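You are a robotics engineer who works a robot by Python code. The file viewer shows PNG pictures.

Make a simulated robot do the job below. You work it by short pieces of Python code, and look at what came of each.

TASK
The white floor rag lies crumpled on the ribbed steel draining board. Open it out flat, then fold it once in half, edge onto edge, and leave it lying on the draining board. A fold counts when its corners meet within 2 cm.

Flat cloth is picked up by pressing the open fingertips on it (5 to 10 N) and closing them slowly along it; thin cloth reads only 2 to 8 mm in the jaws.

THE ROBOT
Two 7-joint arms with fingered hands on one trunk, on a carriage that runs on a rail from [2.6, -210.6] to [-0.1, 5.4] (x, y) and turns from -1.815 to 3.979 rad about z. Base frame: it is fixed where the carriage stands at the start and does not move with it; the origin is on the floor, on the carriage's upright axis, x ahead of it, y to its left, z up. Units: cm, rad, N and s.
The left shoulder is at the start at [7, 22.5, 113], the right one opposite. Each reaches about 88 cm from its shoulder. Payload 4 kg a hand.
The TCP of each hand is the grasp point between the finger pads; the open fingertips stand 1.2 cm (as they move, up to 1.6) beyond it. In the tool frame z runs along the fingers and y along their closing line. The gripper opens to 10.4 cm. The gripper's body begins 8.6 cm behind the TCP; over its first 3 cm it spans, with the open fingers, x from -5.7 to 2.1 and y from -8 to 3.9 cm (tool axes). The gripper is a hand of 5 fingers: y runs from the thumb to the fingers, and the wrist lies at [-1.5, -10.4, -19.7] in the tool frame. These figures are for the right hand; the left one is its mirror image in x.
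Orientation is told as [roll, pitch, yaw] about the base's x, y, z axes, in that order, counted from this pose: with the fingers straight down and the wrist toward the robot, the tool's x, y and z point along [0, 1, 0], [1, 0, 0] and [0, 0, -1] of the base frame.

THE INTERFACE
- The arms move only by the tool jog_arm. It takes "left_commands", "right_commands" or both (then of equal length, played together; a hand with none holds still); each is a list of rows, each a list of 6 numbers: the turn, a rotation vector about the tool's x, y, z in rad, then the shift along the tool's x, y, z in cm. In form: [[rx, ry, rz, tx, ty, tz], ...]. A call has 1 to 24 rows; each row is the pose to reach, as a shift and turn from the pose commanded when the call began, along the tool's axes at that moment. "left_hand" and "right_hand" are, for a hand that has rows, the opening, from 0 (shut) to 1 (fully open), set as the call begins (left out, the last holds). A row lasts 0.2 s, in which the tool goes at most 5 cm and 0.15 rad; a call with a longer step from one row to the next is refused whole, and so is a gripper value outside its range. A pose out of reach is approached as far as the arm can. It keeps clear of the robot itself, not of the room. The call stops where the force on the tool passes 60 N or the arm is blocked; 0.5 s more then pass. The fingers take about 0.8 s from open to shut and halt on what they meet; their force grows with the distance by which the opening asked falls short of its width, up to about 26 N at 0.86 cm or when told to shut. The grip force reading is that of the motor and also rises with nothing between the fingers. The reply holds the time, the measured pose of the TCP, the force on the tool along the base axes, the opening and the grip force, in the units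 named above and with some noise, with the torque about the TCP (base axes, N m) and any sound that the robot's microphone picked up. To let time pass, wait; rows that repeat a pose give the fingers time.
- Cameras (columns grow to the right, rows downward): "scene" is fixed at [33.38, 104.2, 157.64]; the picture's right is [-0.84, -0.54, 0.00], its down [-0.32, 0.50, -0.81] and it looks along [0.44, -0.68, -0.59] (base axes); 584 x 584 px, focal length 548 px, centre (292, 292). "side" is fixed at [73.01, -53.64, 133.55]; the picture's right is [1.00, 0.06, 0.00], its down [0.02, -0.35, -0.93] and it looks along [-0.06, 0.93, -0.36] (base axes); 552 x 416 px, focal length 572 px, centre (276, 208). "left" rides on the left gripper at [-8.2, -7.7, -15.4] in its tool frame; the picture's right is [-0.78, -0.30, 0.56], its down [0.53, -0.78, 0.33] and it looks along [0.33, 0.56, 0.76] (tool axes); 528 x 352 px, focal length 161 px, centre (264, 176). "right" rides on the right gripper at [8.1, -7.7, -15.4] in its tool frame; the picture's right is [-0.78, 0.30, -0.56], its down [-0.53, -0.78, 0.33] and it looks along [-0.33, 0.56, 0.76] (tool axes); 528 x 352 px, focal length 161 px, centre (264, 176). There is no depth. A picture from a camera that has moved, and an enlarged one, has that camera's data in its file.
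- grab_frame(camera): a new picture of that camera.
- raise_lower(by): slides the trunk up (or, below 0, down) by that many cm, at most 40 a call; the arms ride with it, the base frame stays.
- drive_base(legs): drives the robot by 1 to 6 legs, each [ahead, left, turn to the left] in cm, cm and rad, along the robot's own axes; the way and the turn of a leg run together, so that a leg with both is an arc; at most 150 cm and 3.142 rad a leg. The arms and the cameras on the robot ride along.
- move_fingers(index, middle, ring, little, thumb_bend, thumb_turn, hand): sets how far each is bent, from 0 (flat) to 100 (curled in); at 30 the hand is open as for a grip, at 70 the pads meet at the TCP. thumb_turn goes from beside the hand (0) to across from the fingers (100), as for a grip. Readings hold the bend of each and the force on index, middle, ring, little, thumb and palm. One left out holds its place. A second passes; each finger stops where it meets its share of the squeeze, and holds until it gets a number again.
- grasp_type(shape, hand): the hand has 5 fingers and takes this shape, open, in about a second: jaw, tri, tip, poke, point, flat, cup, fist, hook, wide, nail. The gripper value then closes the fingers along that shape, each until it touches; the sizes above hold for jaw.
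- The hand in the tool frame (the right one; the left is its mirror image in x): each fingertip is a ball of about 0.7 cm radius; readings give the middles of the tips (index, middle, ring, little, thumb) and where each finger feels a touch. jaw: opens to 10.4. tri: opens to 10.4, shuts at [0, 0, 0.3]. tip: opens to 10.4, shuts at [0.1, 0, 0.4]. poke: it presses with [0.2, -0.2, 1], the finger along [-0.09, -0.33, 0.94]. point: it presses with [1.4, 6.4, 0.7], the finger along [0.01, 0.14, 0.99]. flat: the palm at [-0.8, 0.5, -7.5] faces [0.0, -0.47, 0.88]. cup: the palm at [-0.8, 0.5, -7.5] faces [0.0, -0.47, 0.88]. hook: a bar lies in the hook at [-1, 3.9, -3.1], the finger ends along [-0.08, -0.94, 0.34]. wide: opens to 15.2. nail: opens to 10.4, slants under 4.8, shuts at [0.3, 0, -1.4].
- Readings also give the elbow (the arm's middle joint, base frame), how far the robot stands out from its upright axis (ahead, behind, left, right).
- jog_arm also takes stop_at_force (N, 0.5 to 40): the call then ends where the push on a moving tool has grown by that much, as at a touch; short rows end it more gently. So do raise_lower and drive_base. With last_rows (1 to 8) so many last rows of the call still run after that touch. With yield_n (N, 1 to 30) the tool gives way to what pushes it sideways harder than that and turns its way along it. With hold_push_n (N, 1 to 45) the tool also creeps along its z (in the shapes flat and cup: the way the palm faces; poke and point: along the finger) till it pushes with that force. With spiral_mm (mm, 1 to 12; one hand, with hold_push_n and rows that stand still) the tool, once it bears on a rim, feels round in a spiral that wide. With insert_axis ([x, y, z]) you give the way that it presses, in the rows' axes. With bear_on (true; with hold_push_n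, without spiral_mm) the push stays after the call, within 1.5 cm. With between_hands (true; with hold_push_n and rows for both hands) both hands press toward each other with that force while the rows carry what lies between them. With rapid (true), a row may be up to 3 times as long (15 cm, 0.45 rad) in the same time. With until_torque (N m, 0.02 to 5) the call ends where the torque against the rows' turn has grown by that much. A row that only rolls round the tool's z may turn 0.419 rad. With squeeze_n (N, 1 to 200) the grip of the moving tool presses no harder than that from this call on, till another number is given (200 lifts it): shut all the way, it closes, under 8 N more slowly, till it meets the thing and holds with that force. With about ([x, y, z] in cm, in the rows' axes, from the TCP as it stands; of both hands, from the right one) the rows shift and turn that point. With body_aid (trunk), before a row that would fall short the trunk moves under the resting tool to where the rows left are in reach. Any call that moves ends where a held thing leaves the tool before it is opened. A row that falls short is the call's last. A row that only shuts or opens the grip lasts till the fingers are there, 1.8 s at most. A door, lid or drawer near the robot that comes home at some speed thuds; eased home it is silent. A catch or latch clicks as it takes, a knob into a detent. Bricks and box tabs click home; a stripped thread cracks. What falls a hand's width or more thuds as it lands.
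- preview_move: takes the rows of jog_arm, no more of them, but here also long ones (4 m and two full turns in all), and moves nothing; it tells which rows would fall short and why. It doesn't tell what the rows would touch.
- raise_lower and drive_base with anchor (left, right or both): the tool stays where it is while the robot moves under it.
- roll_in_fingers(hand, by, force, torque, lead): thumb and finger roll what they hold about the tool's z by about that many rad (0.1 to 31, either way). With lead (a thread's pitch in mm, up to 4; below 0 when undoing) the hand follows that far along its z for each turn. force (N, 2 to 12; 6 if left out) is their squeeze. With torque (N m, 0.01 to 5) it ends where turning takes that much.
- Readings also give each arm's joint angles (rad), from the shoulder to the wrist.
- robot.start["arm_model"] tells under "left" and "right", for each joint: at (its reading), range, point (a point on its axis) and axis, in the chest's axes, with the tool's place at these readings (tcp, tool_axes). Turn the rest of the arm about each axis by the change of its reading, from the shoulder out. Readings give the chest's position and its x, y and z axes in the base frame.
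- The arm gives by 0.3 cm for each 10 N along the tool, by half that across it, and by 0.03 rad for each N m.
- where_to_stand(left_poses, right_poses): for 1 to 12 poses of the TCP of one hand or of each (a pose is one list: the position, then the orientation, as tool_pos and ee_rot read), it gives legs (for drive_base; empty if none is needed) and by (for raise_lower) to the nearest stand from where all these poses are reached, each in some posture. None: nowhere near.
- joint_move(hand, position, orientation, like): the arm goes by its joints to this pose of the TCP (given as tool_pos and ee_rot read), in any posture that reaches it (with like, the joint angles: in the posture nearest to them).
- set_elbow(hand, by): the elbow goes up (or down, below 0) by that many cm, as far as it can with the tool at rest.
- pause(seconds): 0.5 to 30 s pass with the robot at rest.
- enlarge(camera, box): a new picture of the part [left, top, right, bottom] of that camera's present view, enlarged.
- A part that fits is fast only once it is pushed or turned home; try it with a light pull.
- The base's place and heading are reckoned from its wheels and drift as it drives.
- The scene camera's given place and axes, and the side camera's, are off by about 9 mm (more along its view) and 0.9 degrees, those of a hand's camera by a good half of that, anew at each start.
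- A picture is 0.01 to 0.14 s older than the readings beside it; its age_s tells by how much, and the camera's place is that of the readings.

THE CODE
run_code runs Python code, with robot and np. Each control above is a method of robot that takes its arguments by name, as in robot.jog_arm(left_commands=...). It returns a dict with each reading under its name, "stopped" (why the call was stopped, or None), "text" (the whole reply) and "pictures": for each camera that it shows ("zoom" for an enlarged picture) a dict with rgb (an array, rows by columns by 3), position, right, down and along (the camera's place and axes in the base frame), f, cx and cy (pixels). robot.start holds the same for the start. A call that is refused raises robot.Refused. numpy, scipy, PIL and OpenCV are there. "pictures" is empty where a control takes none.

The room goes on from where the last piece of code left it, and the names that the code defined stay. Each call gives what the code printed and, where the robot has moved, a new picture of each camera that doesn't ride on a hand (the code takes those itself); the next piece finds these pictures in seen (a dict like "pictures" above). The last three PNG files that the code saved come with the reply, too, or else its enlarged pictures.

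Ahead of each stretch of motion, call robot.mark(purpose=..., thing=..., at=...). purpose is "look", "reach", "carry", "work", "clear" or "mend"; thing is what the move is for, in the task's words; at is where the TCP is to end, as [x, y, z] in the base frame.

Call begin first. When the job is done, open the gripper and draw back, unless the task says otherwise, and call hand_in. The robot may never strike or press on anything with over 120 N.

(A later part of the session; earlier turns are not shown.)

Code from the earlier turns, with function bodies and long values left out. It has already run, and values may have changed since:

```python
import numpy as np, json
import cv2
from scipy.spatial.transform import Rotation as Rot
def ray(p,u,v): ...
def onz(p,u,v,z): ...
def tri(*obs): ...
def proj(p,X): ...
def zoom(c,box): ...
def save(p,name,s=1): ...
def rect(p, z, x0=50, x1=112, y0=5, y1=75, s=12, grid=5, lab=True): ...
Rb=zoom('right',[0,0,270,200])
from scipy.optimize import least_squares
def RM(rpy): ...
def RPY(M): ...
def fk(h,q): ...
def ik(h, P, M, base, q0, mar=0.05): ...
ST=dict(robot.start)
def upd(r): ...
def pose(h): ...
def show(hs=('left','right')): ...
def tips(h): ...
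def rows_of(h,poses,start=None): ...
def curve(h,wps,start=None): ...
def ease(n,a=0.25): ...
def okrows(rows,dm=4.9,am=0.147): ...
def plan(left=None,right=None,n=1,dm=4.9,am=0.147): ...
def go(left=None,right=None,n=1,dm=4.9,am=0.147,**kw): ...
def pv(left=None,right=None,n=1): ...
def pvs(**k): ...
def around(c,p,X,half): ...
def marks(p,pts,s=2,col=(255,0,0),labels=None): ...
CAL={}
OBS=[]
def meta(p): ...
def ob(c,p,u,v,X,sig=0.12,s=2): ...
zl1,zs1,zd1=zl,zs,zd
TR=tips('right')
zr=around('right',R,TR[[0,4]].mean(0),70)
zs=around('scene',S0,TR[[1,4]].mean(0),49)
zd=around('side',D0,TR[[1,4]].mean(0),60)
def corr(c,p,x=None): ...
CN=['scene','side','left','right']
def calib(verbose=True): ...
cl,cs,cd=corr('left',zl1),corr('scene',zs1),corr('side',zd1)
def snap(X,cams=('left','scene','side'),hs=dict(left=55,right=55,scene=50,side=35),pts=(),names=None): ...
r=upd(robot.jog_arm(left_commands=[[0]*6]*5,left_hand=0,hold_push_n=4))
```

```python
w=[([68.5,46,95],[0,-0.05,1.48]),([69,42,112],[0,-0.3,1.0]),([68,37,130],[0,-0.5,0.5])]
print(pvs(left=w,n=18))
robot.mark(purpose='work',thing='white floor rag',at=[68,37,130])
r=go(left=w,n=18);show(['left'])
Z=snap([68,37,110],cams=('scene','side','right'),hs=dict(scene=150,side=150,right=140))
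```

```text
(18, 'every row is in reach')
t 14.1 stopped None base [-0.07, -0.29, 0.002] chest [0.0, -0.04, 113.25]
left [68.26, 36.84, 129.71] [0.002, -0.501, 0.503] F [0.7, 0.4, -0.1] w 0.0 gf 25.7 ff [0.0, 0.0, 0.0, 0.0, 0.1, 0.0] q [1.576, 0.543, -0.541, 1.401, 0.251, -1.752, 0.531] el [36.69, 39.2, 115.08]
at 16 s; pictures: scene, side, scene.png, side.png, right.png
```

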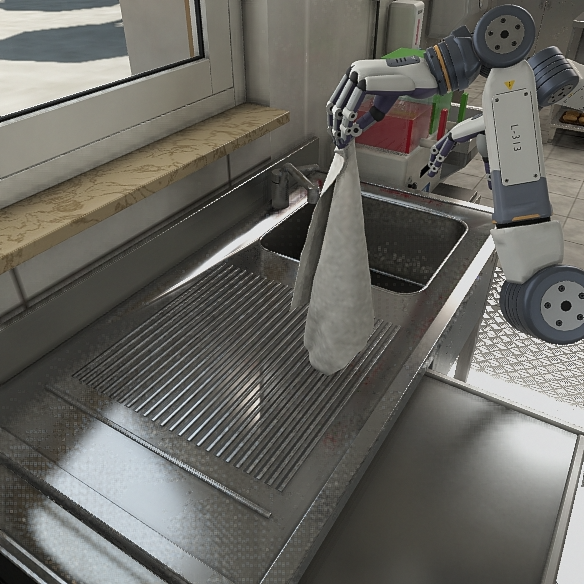

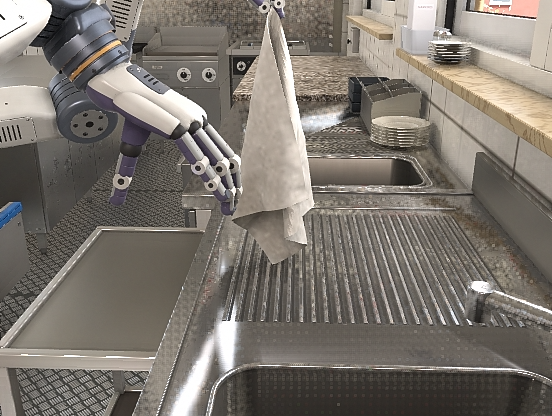

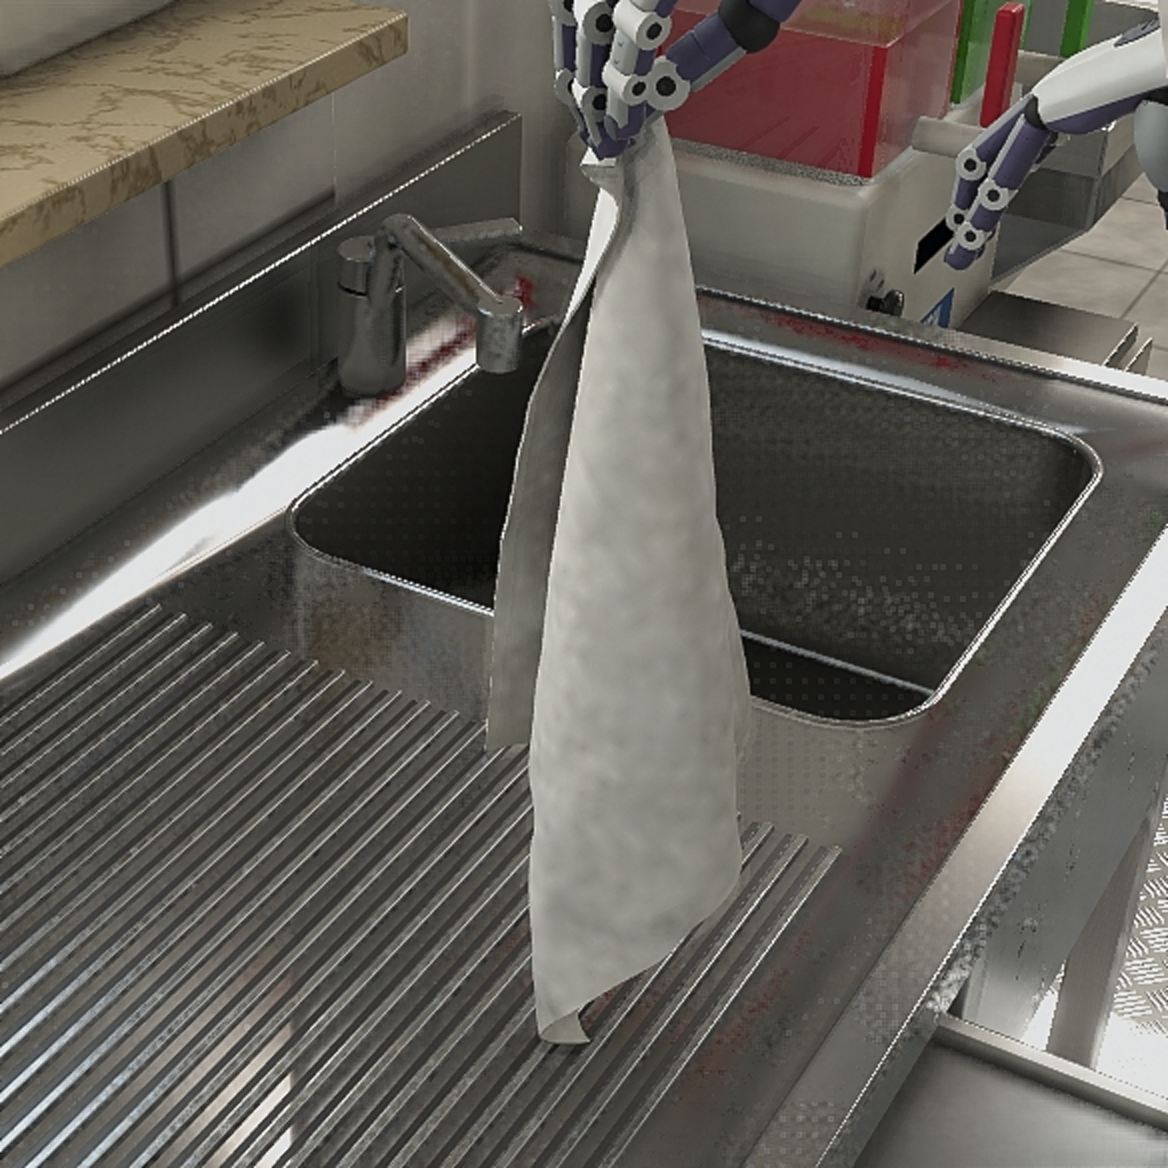

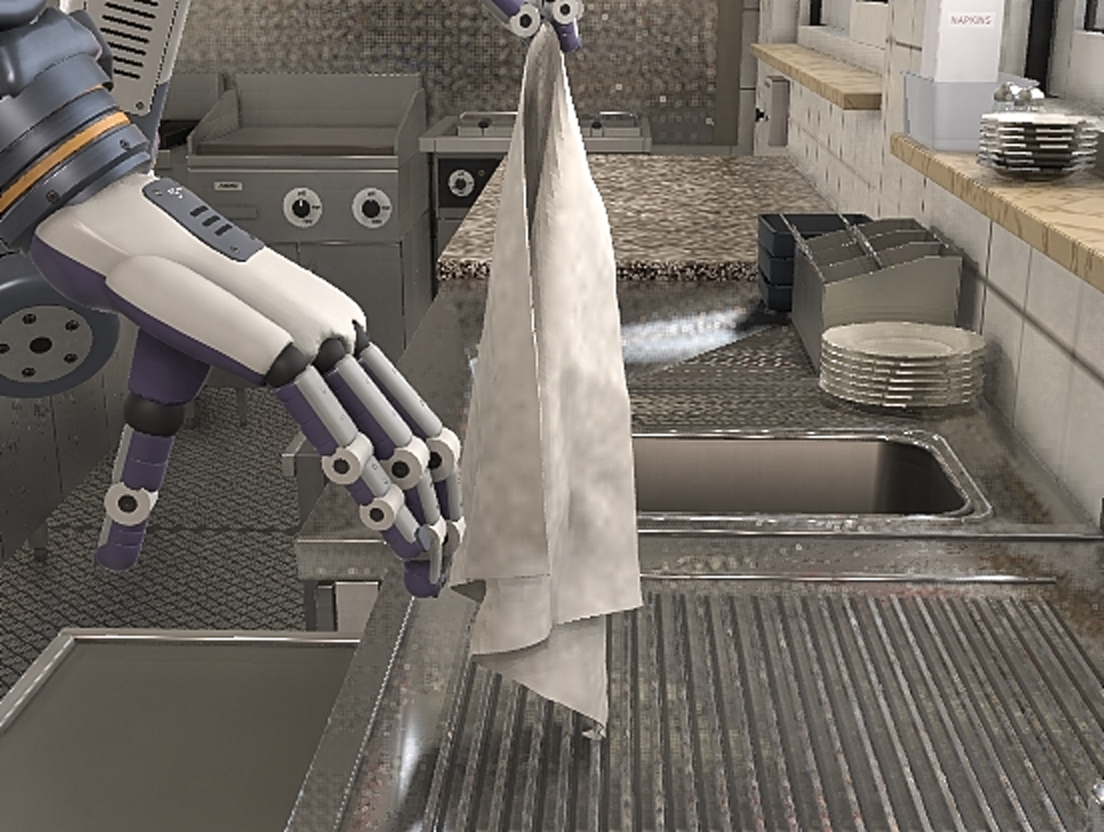

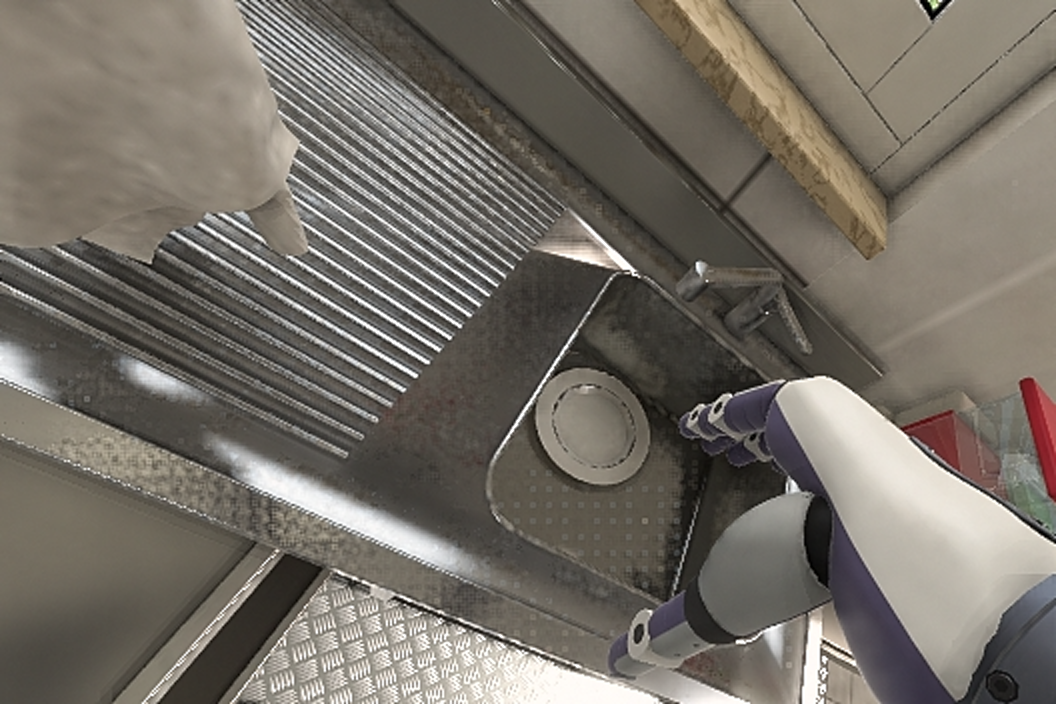

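```python
Z=snap([68,37,98],cams=('scene','side','right'),hs=dict(scene=75,side=65,right=70))
a1=robot.grab_frame(camera='side');print(a1.get('t'),a1['text'][-100:])
```

```text
None taken
at 22 s; pictures: scene.png, side.png, right.png
```

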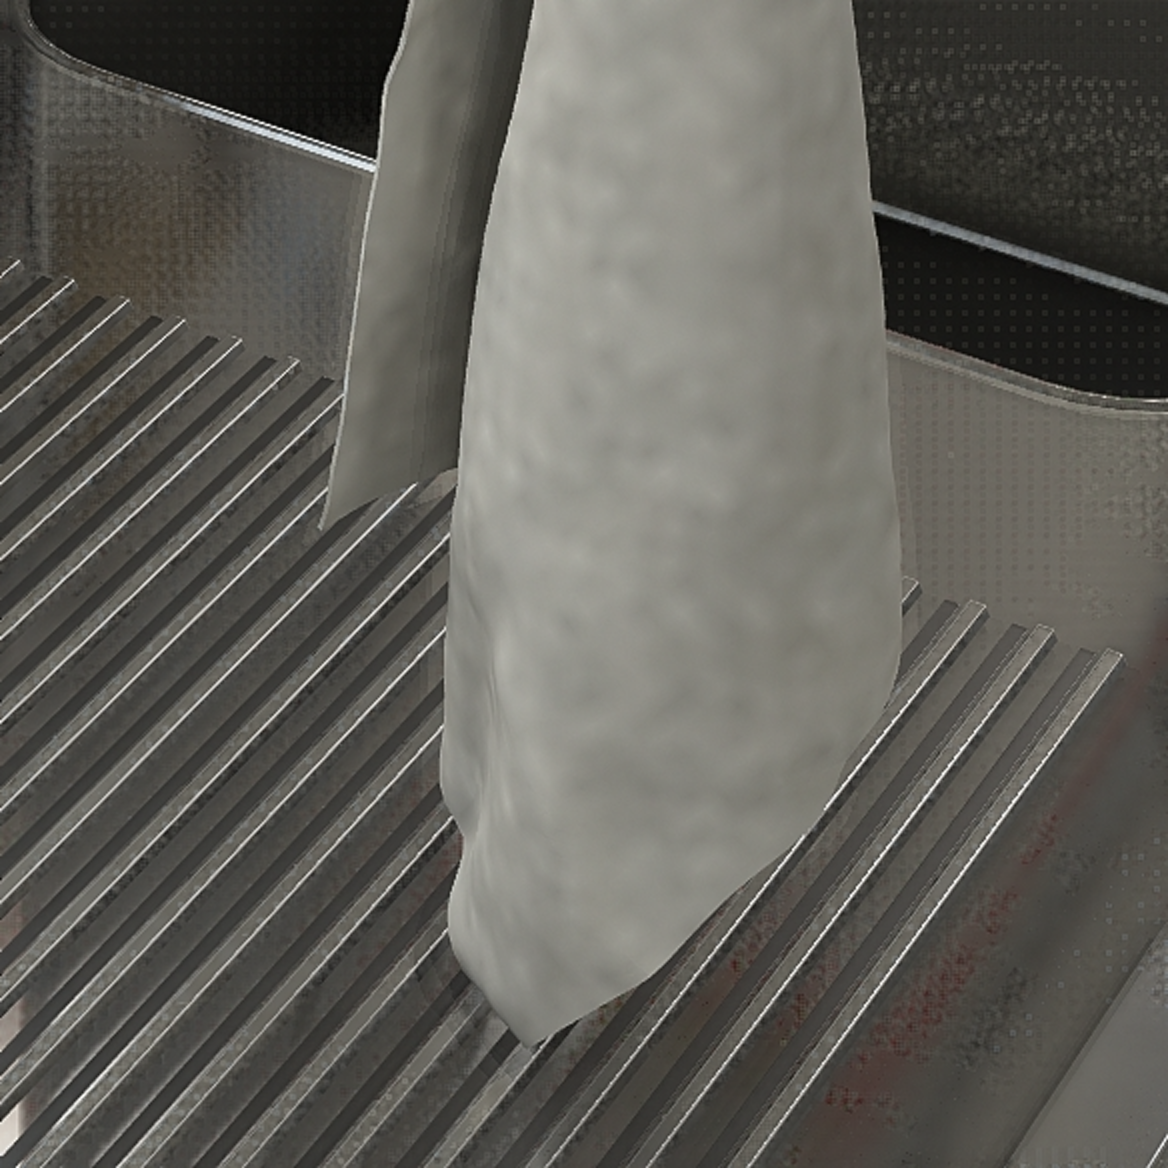

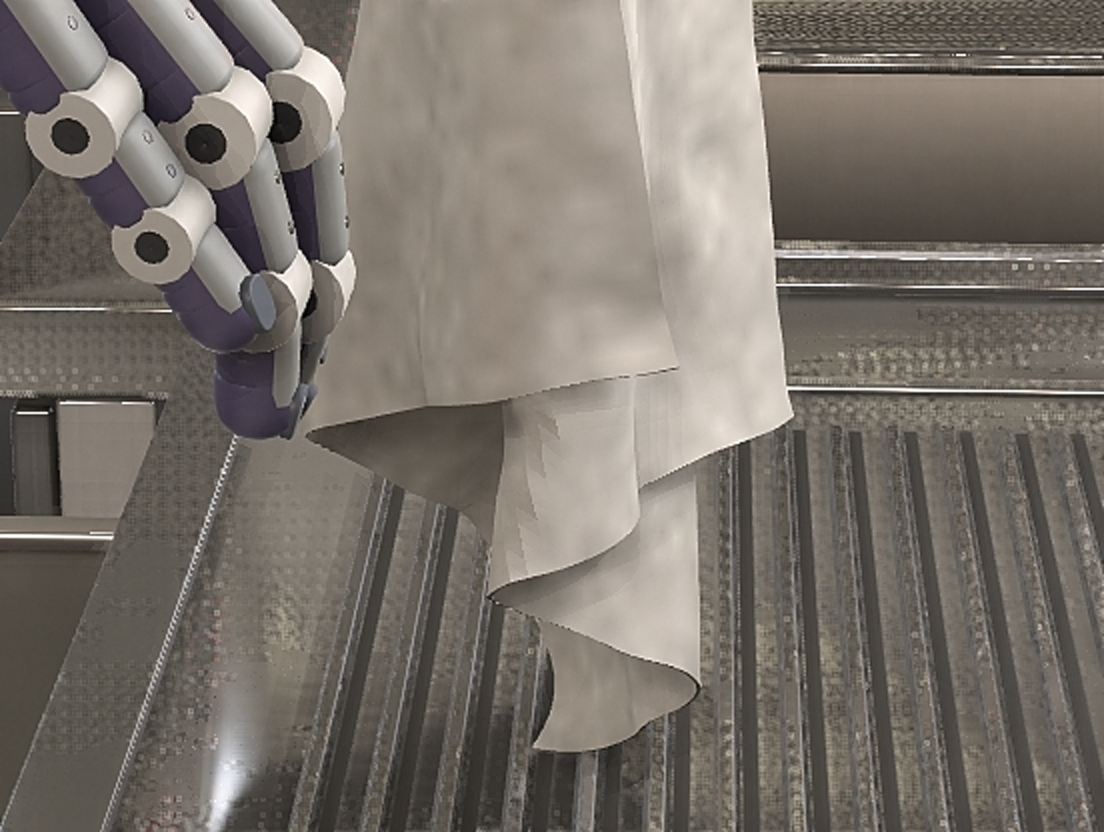

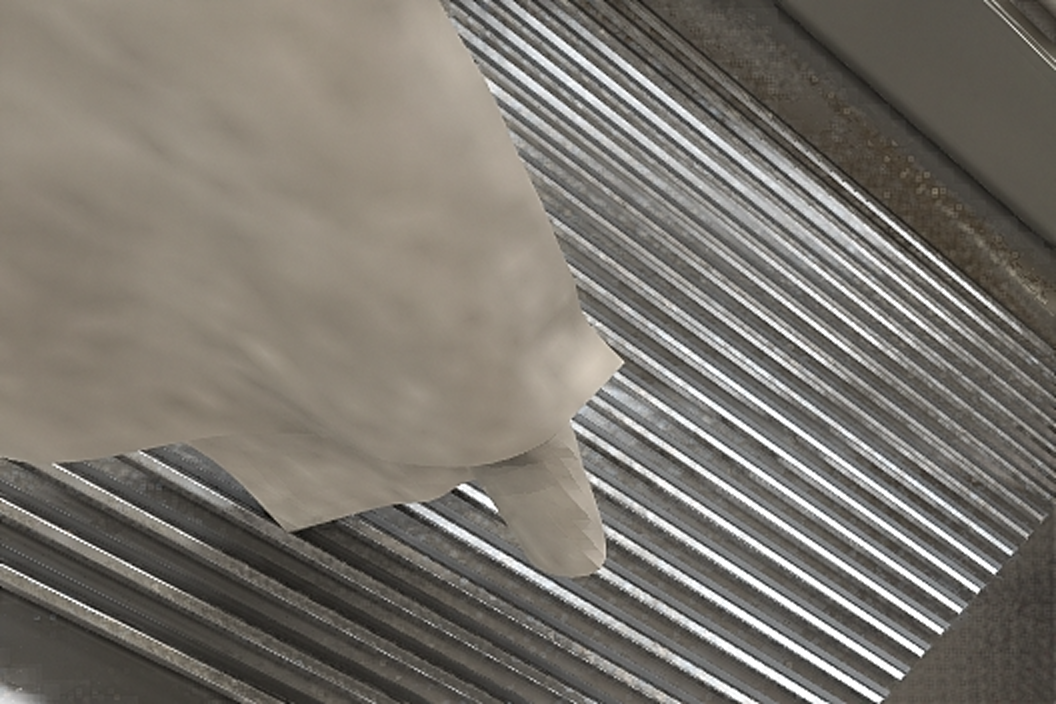

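```python
print('C',tri((Z['side'],793/2,415/2),(Z['scene'],320/2,530/2),(Z['right'],623/2,363/2)))
print('B',tri((Z['side'],678/2,367/2),(Z['right'],590/2,405/2)))
print('D',tri((Z['side'],533/2,746/2),(Z['scene'],530/2,1047/2)))
import time
fr=[]
for i in range(6):
    r=robot.enlarge(camera='side',box=[220,170,330,275]);fr.append(r['pictures']['zoom']['rgb'])
save(np.vstack([np.hstack(fr[:3]),np.hstack(fr[3:])]),'a.png')
```

```text
C (array([75.37, 34.5 , 96.89]), [2.4, 1.83, 2.37])
B (array([ 70.77,  28.57, 101.97]), [0.83, 0.83])
D (array([67.23, 40.04, 86.85]), [0.03, 0.03])
at 22 s; pictures: a.png
```

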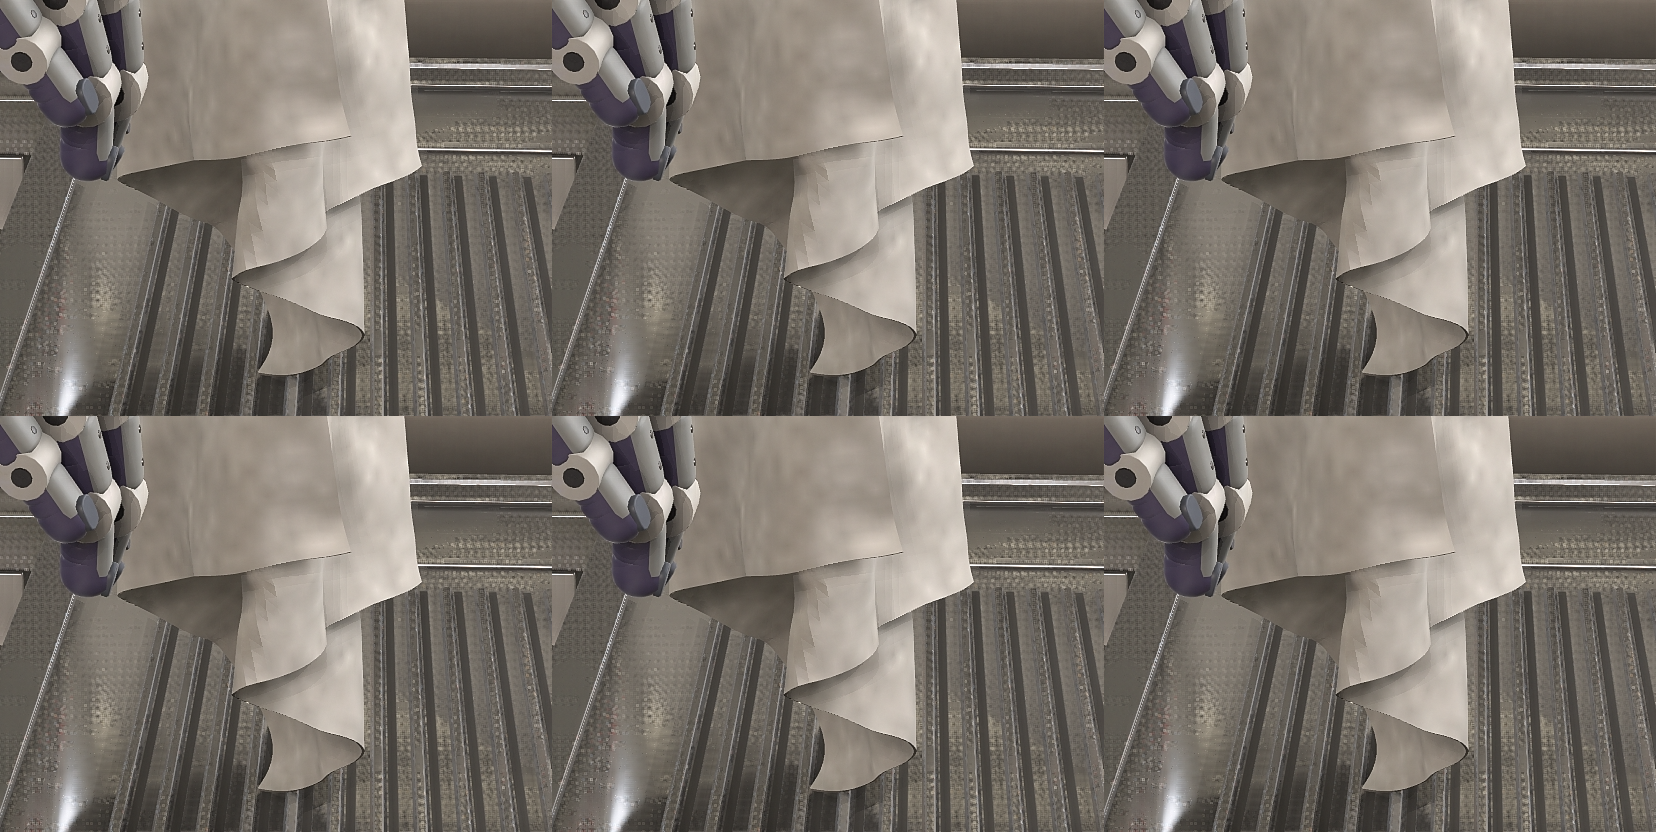

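```python
Z=snap([70,35,99],cams=('scene','side','right','left'),hs=dict(scene=75,side=65,right=70,left=80))
save(np.hstack([marks(Z['right'],[],s=1.5),marks(Z['left'],[],s=1.5)]),'a.png');save(marks(Z['scene'],[]),'scene.png');save(marks(Z['side'],[]),'side.png')
```

```text
at 22 s; pictures: a.png, scene.png, side.png
```

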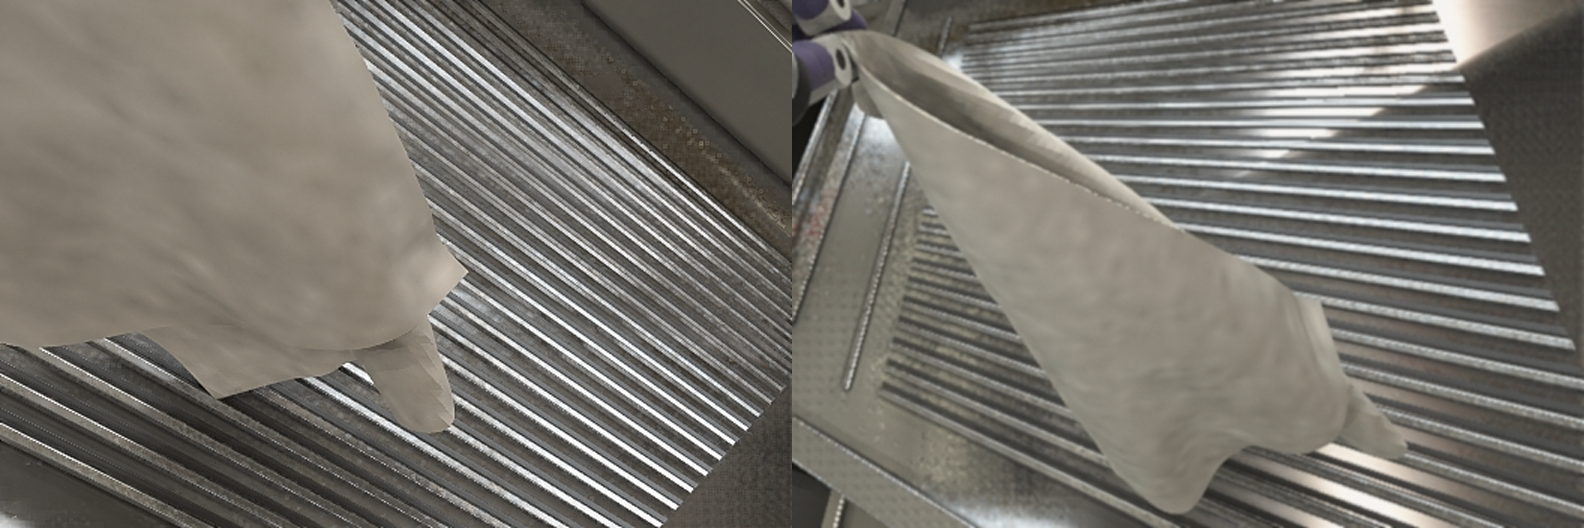

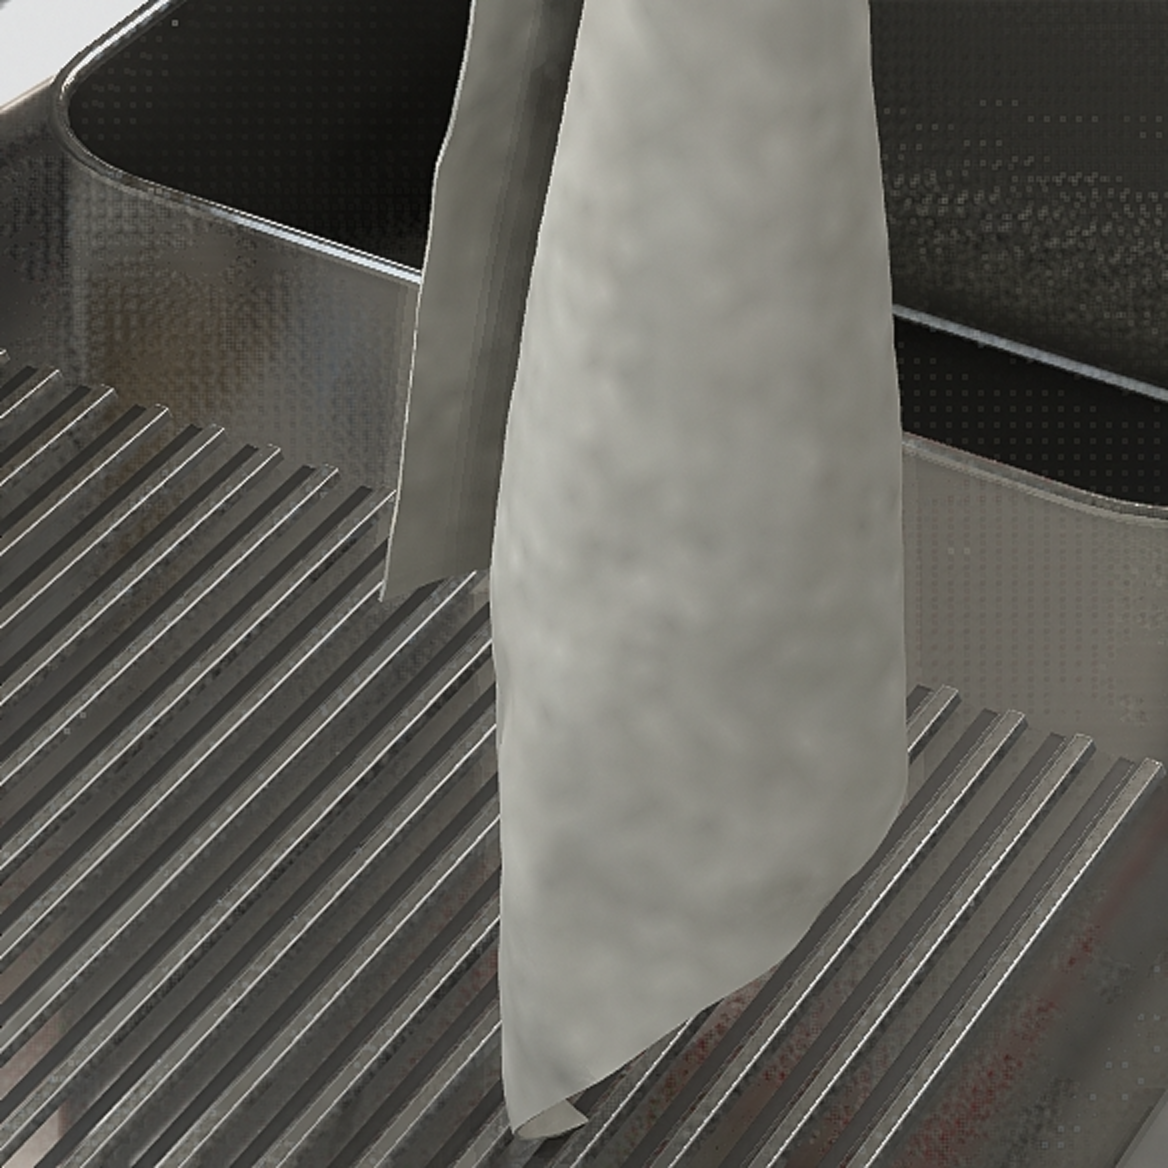

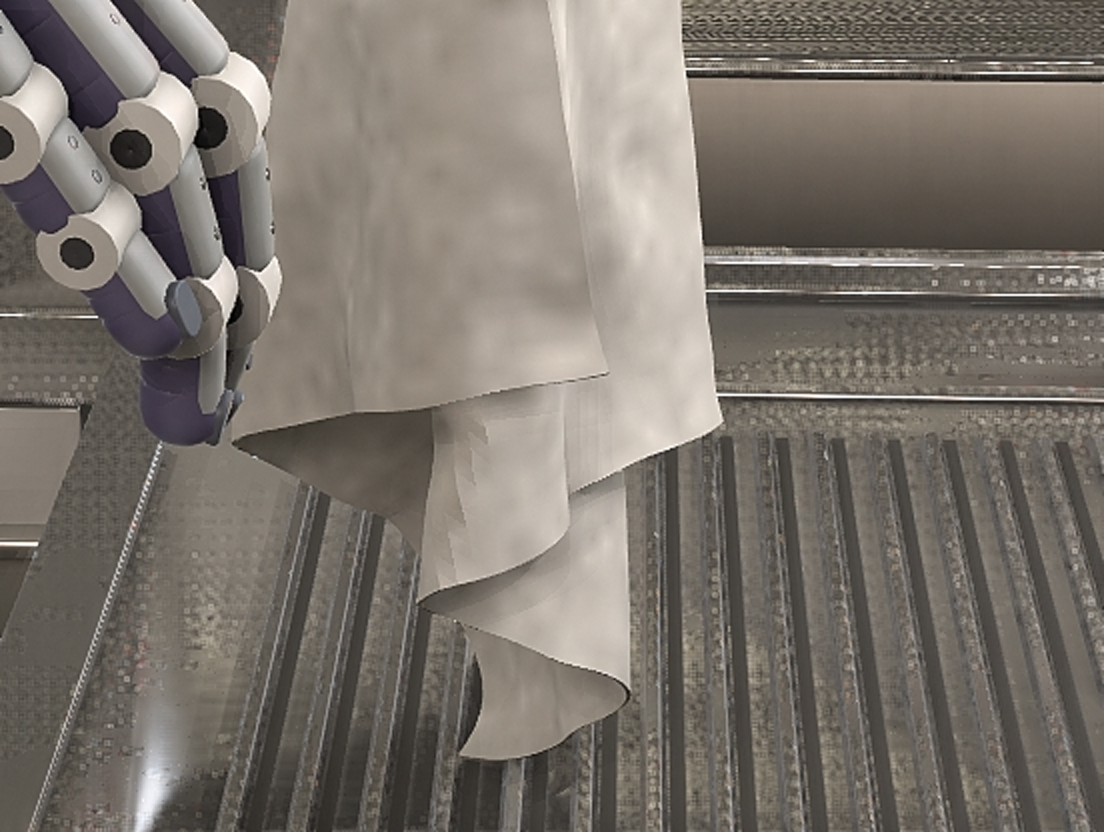

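```python
sd,sc,rr,ll=Z['side'],Z['scene'],Z['right'],Z['left']
C,e=tri((sd,722/2,424/2),(sc,382/2,601/2));print('C',C,e,'in right',proj(rr,C)*1.5,'in left',proj(ll,C)*1.5+[792,0])
print('B r',tri((sd,609/2,373/2),(rr,467/1.5,271/1.5)))
print('B l',tri((sd,609/2,373/2),(ll,528/1.5,299/1.5)))
print('D',tri((sd,460/2,756/2),(sc,587/2,1124/2),(rr,219/1.5,398/1.5)))
def epi(p,u,v,ys):
    o,d=ray(p,u,v);return [o+d*(y-o[1])/d[1] for y in ys]
ys=range(26,42,2)
pts=[];lab=[]
for n,uv in (('B',(609,373)),('m',(435,408)),('k',(352,413)),('F',(233,443))):
    pts+=epi(sd,uv[0]/2,uv[1]/2,ys);lab+=[n+str(y) for y in ys]
save(marks(rr,pts,s=2.4,labels=lab),'a.png');save(marks(ll,pts,s=2.4,labels=lab),'b.png')
```

```text
C [74.28 37.02 98.1 ] [0.02, 0.02] in right [315.36 176.45] in left [1156.85  249.17]
B r (array([ 71.41,  28.18, 102.68]), [0.08, 0.08])
B l (array([ 71.51,  28.47, 102.66]), [0.05, 0.05])
D (array([67.39, 38.96, 87.11]), [0.2, 0.14, 0.23])
at 22 s; pictures: a.png, b.png
```

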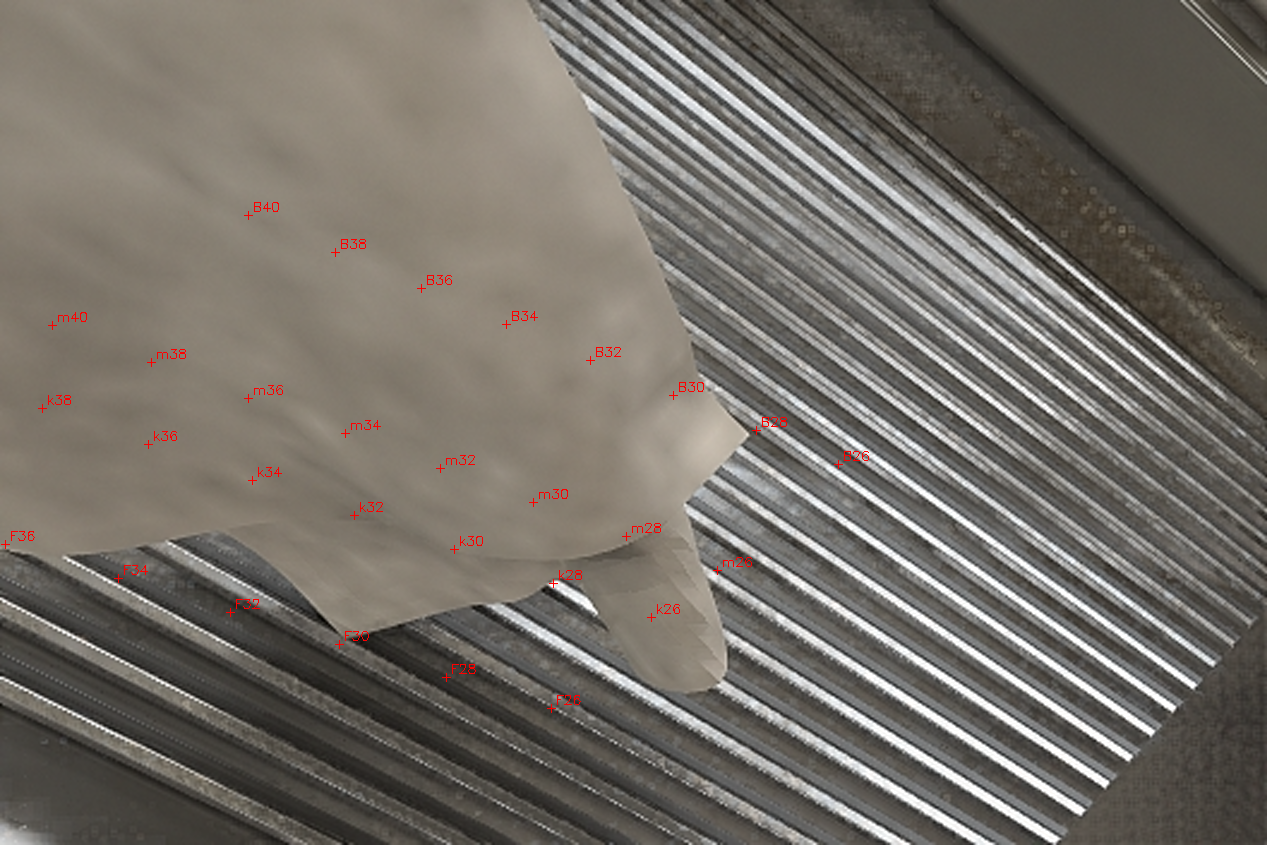

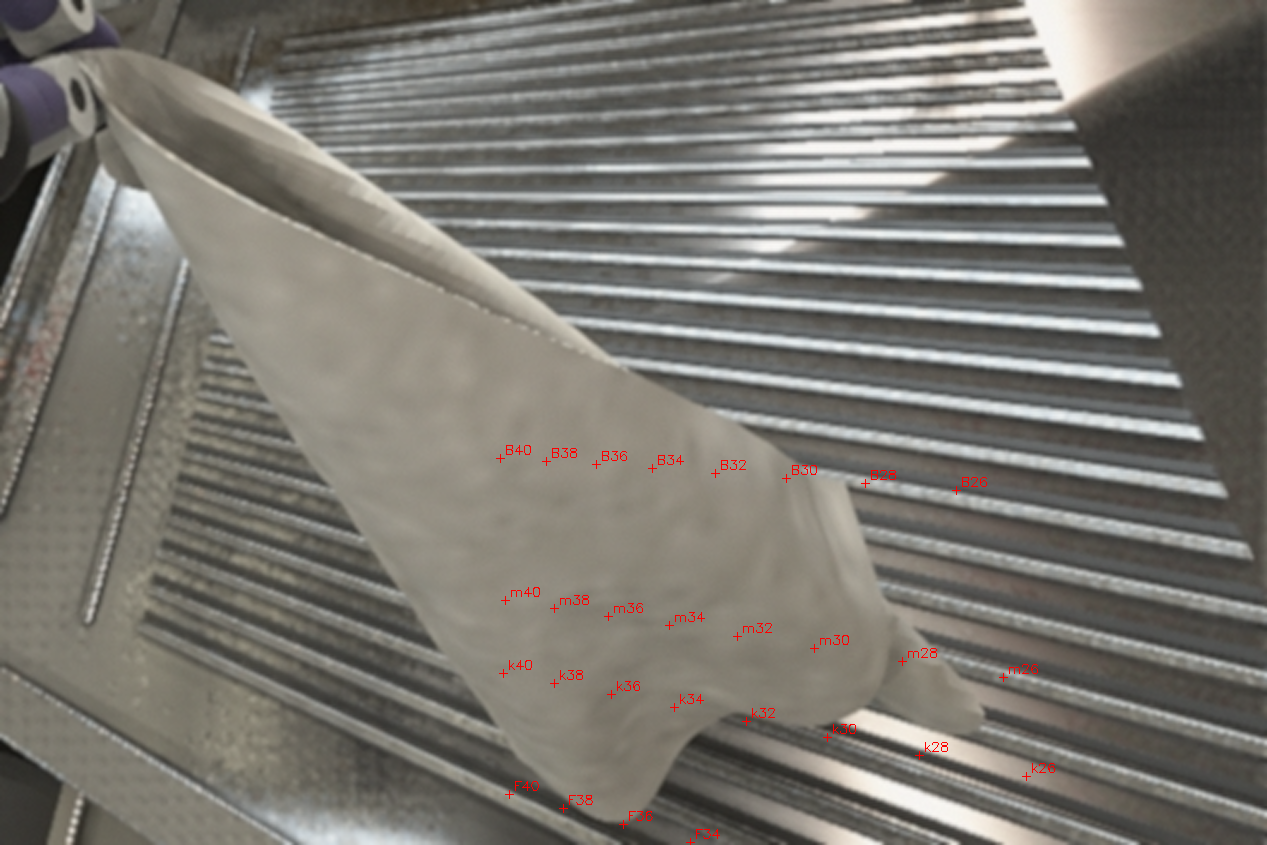

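```python
def Rz(a): return Rot.from_euler('z',a).as_matrix()
def shake(az,tilt=0.0):
    # right hand, index on top, tool z along azimuth az, pitched down by tilt
    z=np.array([np.cos(az)*np.cos(tilt),np.sin(az)*np.cos(tilt),-np.sin(tilt)]);y=np.array([np.sin(az),-np.cos(az),0]);return np.array([np.cross(y,z),y,z]).T
print(shake(np.pi/2),RPY(shake(2.09)))
print(pvs(left=[([66,32,132.5],[0,-0.5,-0.55])],n=16))
q0=np.array(ST['right_joint angles'])
Bp=np.array([60.1,25,105.5]);M=shake(2.09)
for seed in ([1.2,0.2,-0.7,1.2,0.2,-0.6,0.0],[1.4,0.3,-1.2,1.2,0.3,-0.6,0.0]):
    q,e,er,el=ik('right',Bp-11*M[:,2],M,(0,0,113,0),np.array(seed));print(q,e,er,el)
    for u in np.linspace(0,1,7):
        p,m,pts=fk('right',q0+(q-q0)*u);print('  ',p+[0,0,113],m[:,2],pts[5]+[0,0,113])
    print(' grasp',ik('right',Bp+1.5*M[:,2],M,(0,0,113,0),q))
print('far reach')
for th in (0.1,0.14,0.18):
  for pit in (-0.55,-0.7):
    a=ik('left',[86,49,89.3],RM([0,pit,0.15]),(0,5.4,101,th),np.array([1.3,0.2,-0.5,0.5,0.5,-0.5,0]))
    b=ik('right',[86,21,89.3],RM([0,pit,0.3]),(0,5.4,101,th),np.array([1.3,0.2,-0.5,0.5,0.5,-0.5,0]))
    print(th,pit,a,b)
```

```text
[[ 0.  1.  0.]
 [ 0. -0.  1.]
 [ 1.  0. -0.]] [1.57 0.   0.52]
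(16, 'every row is in reach')
[ 1.   -0.26 -0.04  0.84  1.36 -1.25  0.3 ] 0.0 0.0 [ 35.74 -13.67  96.99]
   [ 59.48   2.61 112.42] [ 0.  0. -1.] [ 49.02   1.07 132.14]
   [ 50.75  19.73 120.28] [-0.49  0.76 -0.44] [ 51.22   1.17 132.78]
   [ 52.16  21.11 139.02] [-0.33  0.68  0.66] [ 54.47   0.03 131.88]
   [ 68.41  10.76 144.3 ] [0.57 0.11 0.81] [ 58.44  -1.92 128.79]
   [ 82.     5.57 127.78] [ 0.99  0.11 -0.13] [ 62.39  -4.11 123.04]
   [ 78.49  11.29 109.07] [ 0.31  0.7  -0.64] [ 65.35  -5.95 114.62]
   [ 65.56  15.45 105.5 ] [-0.5   0.87 -0.  ] [ 66.27  -6.87 104.01]
 grasp (array([ 0.89, -0.35, -0.32,  0.99,  1.37, -1.  ,  0.43]), np.float64(0.0), np.float64(0.0), array([ 32.9 , -10.21,  94.61]))
[ 1.02 -0.14 -0.32  0.84  1.64 -1.12  0.31] 0.0 0.0 [ 36.65 -17.05  97.16]
   [ 59.48   2.61 112.42] [ 0.  0. -1.] [ 49.02   1.07 132.14]
   [ 50.85  18.78 118.27] [-0.51  0.74 -0.45] [ 51.88   0.86 131.64]
   [ 52.56  21.35 135.27] [-0.32  0.72  0.62] [ 55.34  -0.18 129.83]
   [ 68.35  12.98 140.32] [0.59 0.23 0.78] [ 59.09  -1.79 126.29]
   [ 81.09   8.13 125.23] [ 0.97  0.2  -0.13] [ 62.61  -3.67 120.78]
   [ 77.55  12.47 108.08] [ 0.29  0.72 -0.63] [ 65.23  -5.48 113.26]
   [ 65.56  15.45 105.5 ] [-0.5   0.87 -0.  ] [ 66.27  -6.87 104.01]
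 grasp (array([ 0.92, -0.29, -0.44,  0.99,  1.5 , -0.93,  0.44]), np.float64(0.0), np.float64(0.0), array([ 33.85, -12.04,  94.85]))
far reach
0.1 -0.55 (array([ 1.34,  0.31, -0.46,  0.5 ,  0.56, -0.59, -0.03]), np.float64(0.0), np.float64(0.0), array([35.78, 41.28, 95.4 ])) (array([ 1.51, -0.33, -0.69,  0.14,  0.22, -0.48,  0.49]), np.float64(0.03), np.float64(0.0), array([ 39.61,  -0.93, 100.58]))
0.1 -0.7 (array([ 1.21,  0.35, -0.43,  0.68,  0.49, -0.48,  0.06]), np.float64(0.0), np.float64(0.0), array([34.24, 42.5 , 91.4 ])) (array([ 1.29, -0.25, -0.57,  0.53, -0.15, -0.51,  0.64]), np.float64(0.0), np.float64(0.0), array([39.98, -3.81, 93.41]))
0.14 -0.55 (array([ 1.42,  0.22, -0.45,  0.33,  0.6 , -0.52, -0.13]), np.float64(0.0), np.float64(0.0), array([35.77, 39.93, 97.79])) (array([ 1.38, -0.21, -0.63,  0.45,  0.11, -0.64,  0.52]), np.float64(0.0), np.float64(0.0), array([41.33, -3.23, 96.26]))
0.14 -0.7 (array([ 1.26,  0.28, -0.44,  0.58,  0.51, -0.44,  0.  ]), np.float64(0.0), np.float64(0.0), array([34.15, 41.68, 92.7 ])) (array([ 1.23, -0.19, -0.54,  0.65, -0.15, -0.57,  0.61]), np.float64(0.0), np.float64(0.0), array([40.63, -4.23, 91.52]))
0.18 -0.55 (array([ 1.51,  0.13, -0.4 ,  0.12,  0.65, -0.43, -0.26]), np.float64(0.44), np.float64(0.006), array([ 35.53,  38.41, 100.74])) (array([ 1.32, -0.14, -0.61,  0.6 ,  0.08, -0.71,  0.51]), np.float64(0.0), np.float64(0.0), array([42.24, -3.96, 94.21]))
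0.18 -0.7 (array([ 1.33,  0.21, -0.47,  0.45,  0.58, -0.38, -0.07]), np.float64(0.0), np.float64(0.0), array([34.07, 40.83, 94.6 ])) (array([ 1.19, -0.13, -0.51,  0.75, -0.15, -0.62,  0.58]), np.float64(0.0), np.float64(0.0), array([41.21, -4.48, 90.  ]))
at 22 s; pictures: scene, side
```

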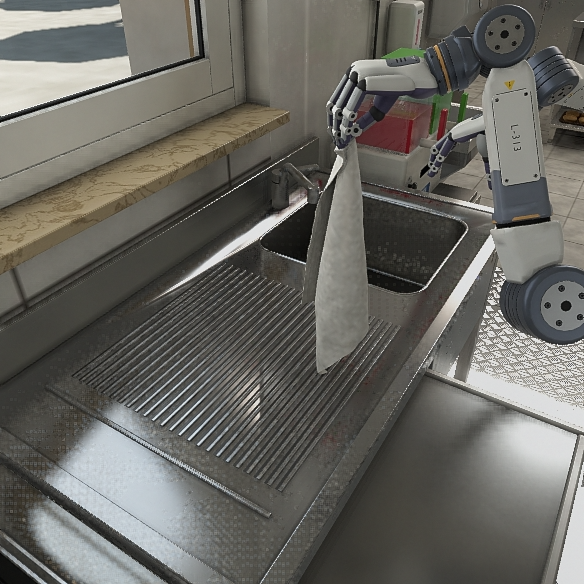

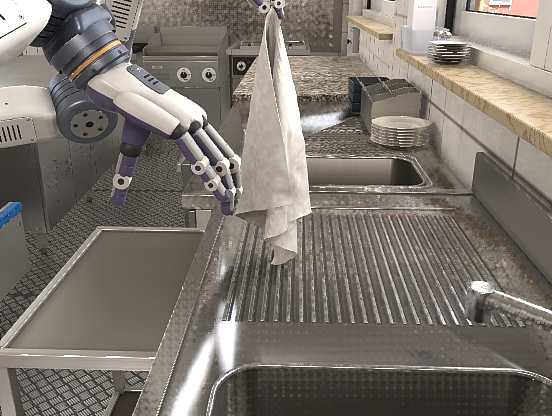

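```python
M=shake(2.09,0.12);Bp=np.array([60.1,25,105.5])
wl=[([66,32,132.5],[0,-0.5,-0.55])];wr=[(Bp-12*M[:,2],M)]
print(wr[0][0])
print(pvs(left=wl,right=wr,n=20))
print(pvs(right=wr+[(Bp+1.5*M[:,2],M)]))
r=robot.preview_move(right_commands=rows_of('right',[wr[0],(Bp+1.5*M[:,2],M),([60,12,116],RM([0.7,-0.2,0.3])),([58,6,121],RM([0,-0.4,0]))]));print(r['text'])
```

```text
[ 66.01  14.66 106.94]
(20, 'every row is in reach')
(17, 'every row is in reach')
every row is in reach
right fingertips at the last pose, as now bent (base frame): [[63.5, 6.6, 123.0], [63.6, 4.9, 123.0], [63.5, 3.2, 123.3], [62.5, 1.7, 125.0], [52.7, 6.0, 118.5]]
at 22 s; pictures: scene, side
```

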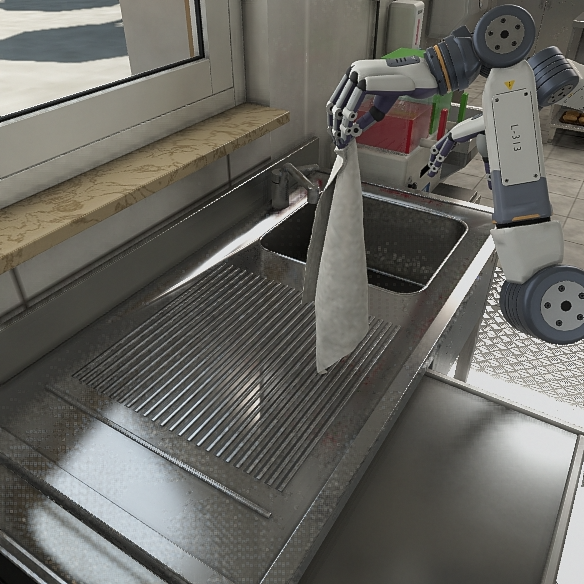

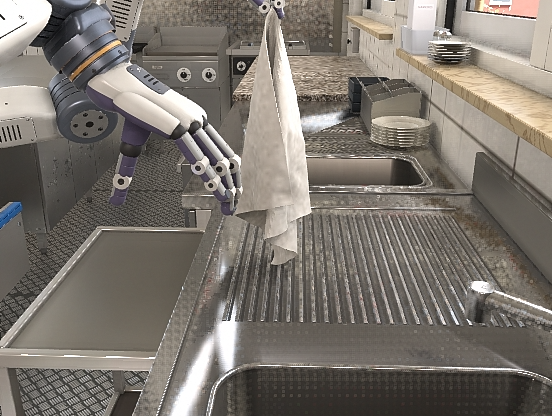

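```python
robot.mark(purpose='reach',thing='white floor rag',at=[60,25,105.5])
r=go(left=wl,right=wr,n=20,right_hand=0.45);show()
```

```text
t 26.1 stopped None base [-0.07, -0.29, 0.002] chest [0.09, 0.01, 112.87]
left [65.92, 32.11, 132.47] [-0.002, -0.499, -0.547] F [1.2, 1.3, -0.5] w 0.0 gf 25.7 ff [0.1, 0.0, 0.1, 0.0, 0.0, 0.0] q [1.63, 0.56, -0.229, 1.127, 1.091, -1.644, -0.269] el [35.92, 40.31, 116.19]
right [66.14, 14.69, 106.99] [1.453, -0.001, 0.52] F [0.2, 0.1, 0.4] w 4.69 gf 0.1 ff [0.1, 0.0, 0.1, 0.1, 0.0, 0.1] q [1.168, 0.023, -0.709, 0.85, -1.196, 0.986, -2.826] el [38.79, -21.97, 100.75]
at 26 s; pictures: scene, side
```

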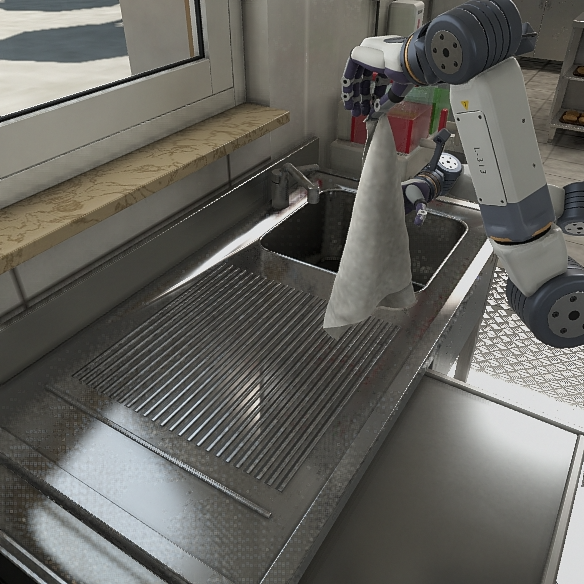

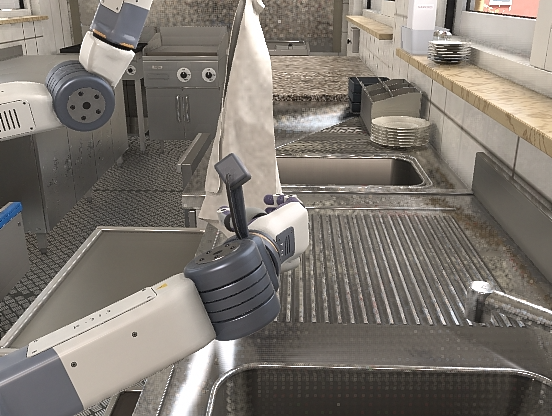

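```python
Z=snap([62,27,104],cams=('scene','side','right','left'),hs=dict(scene=75,side=65,right=80,left=80))
save(np.hstack([marks(Z['right'],[],s=1.5),marks(Z['left'],[],s=1.5)]),'a.png');save(marks(Z['scene'],[]),'scene.png');save(marks(Z['side'],[]),'side.png')
```

```text
at 28 s; pictures: a.png, scene.png, side.png
```

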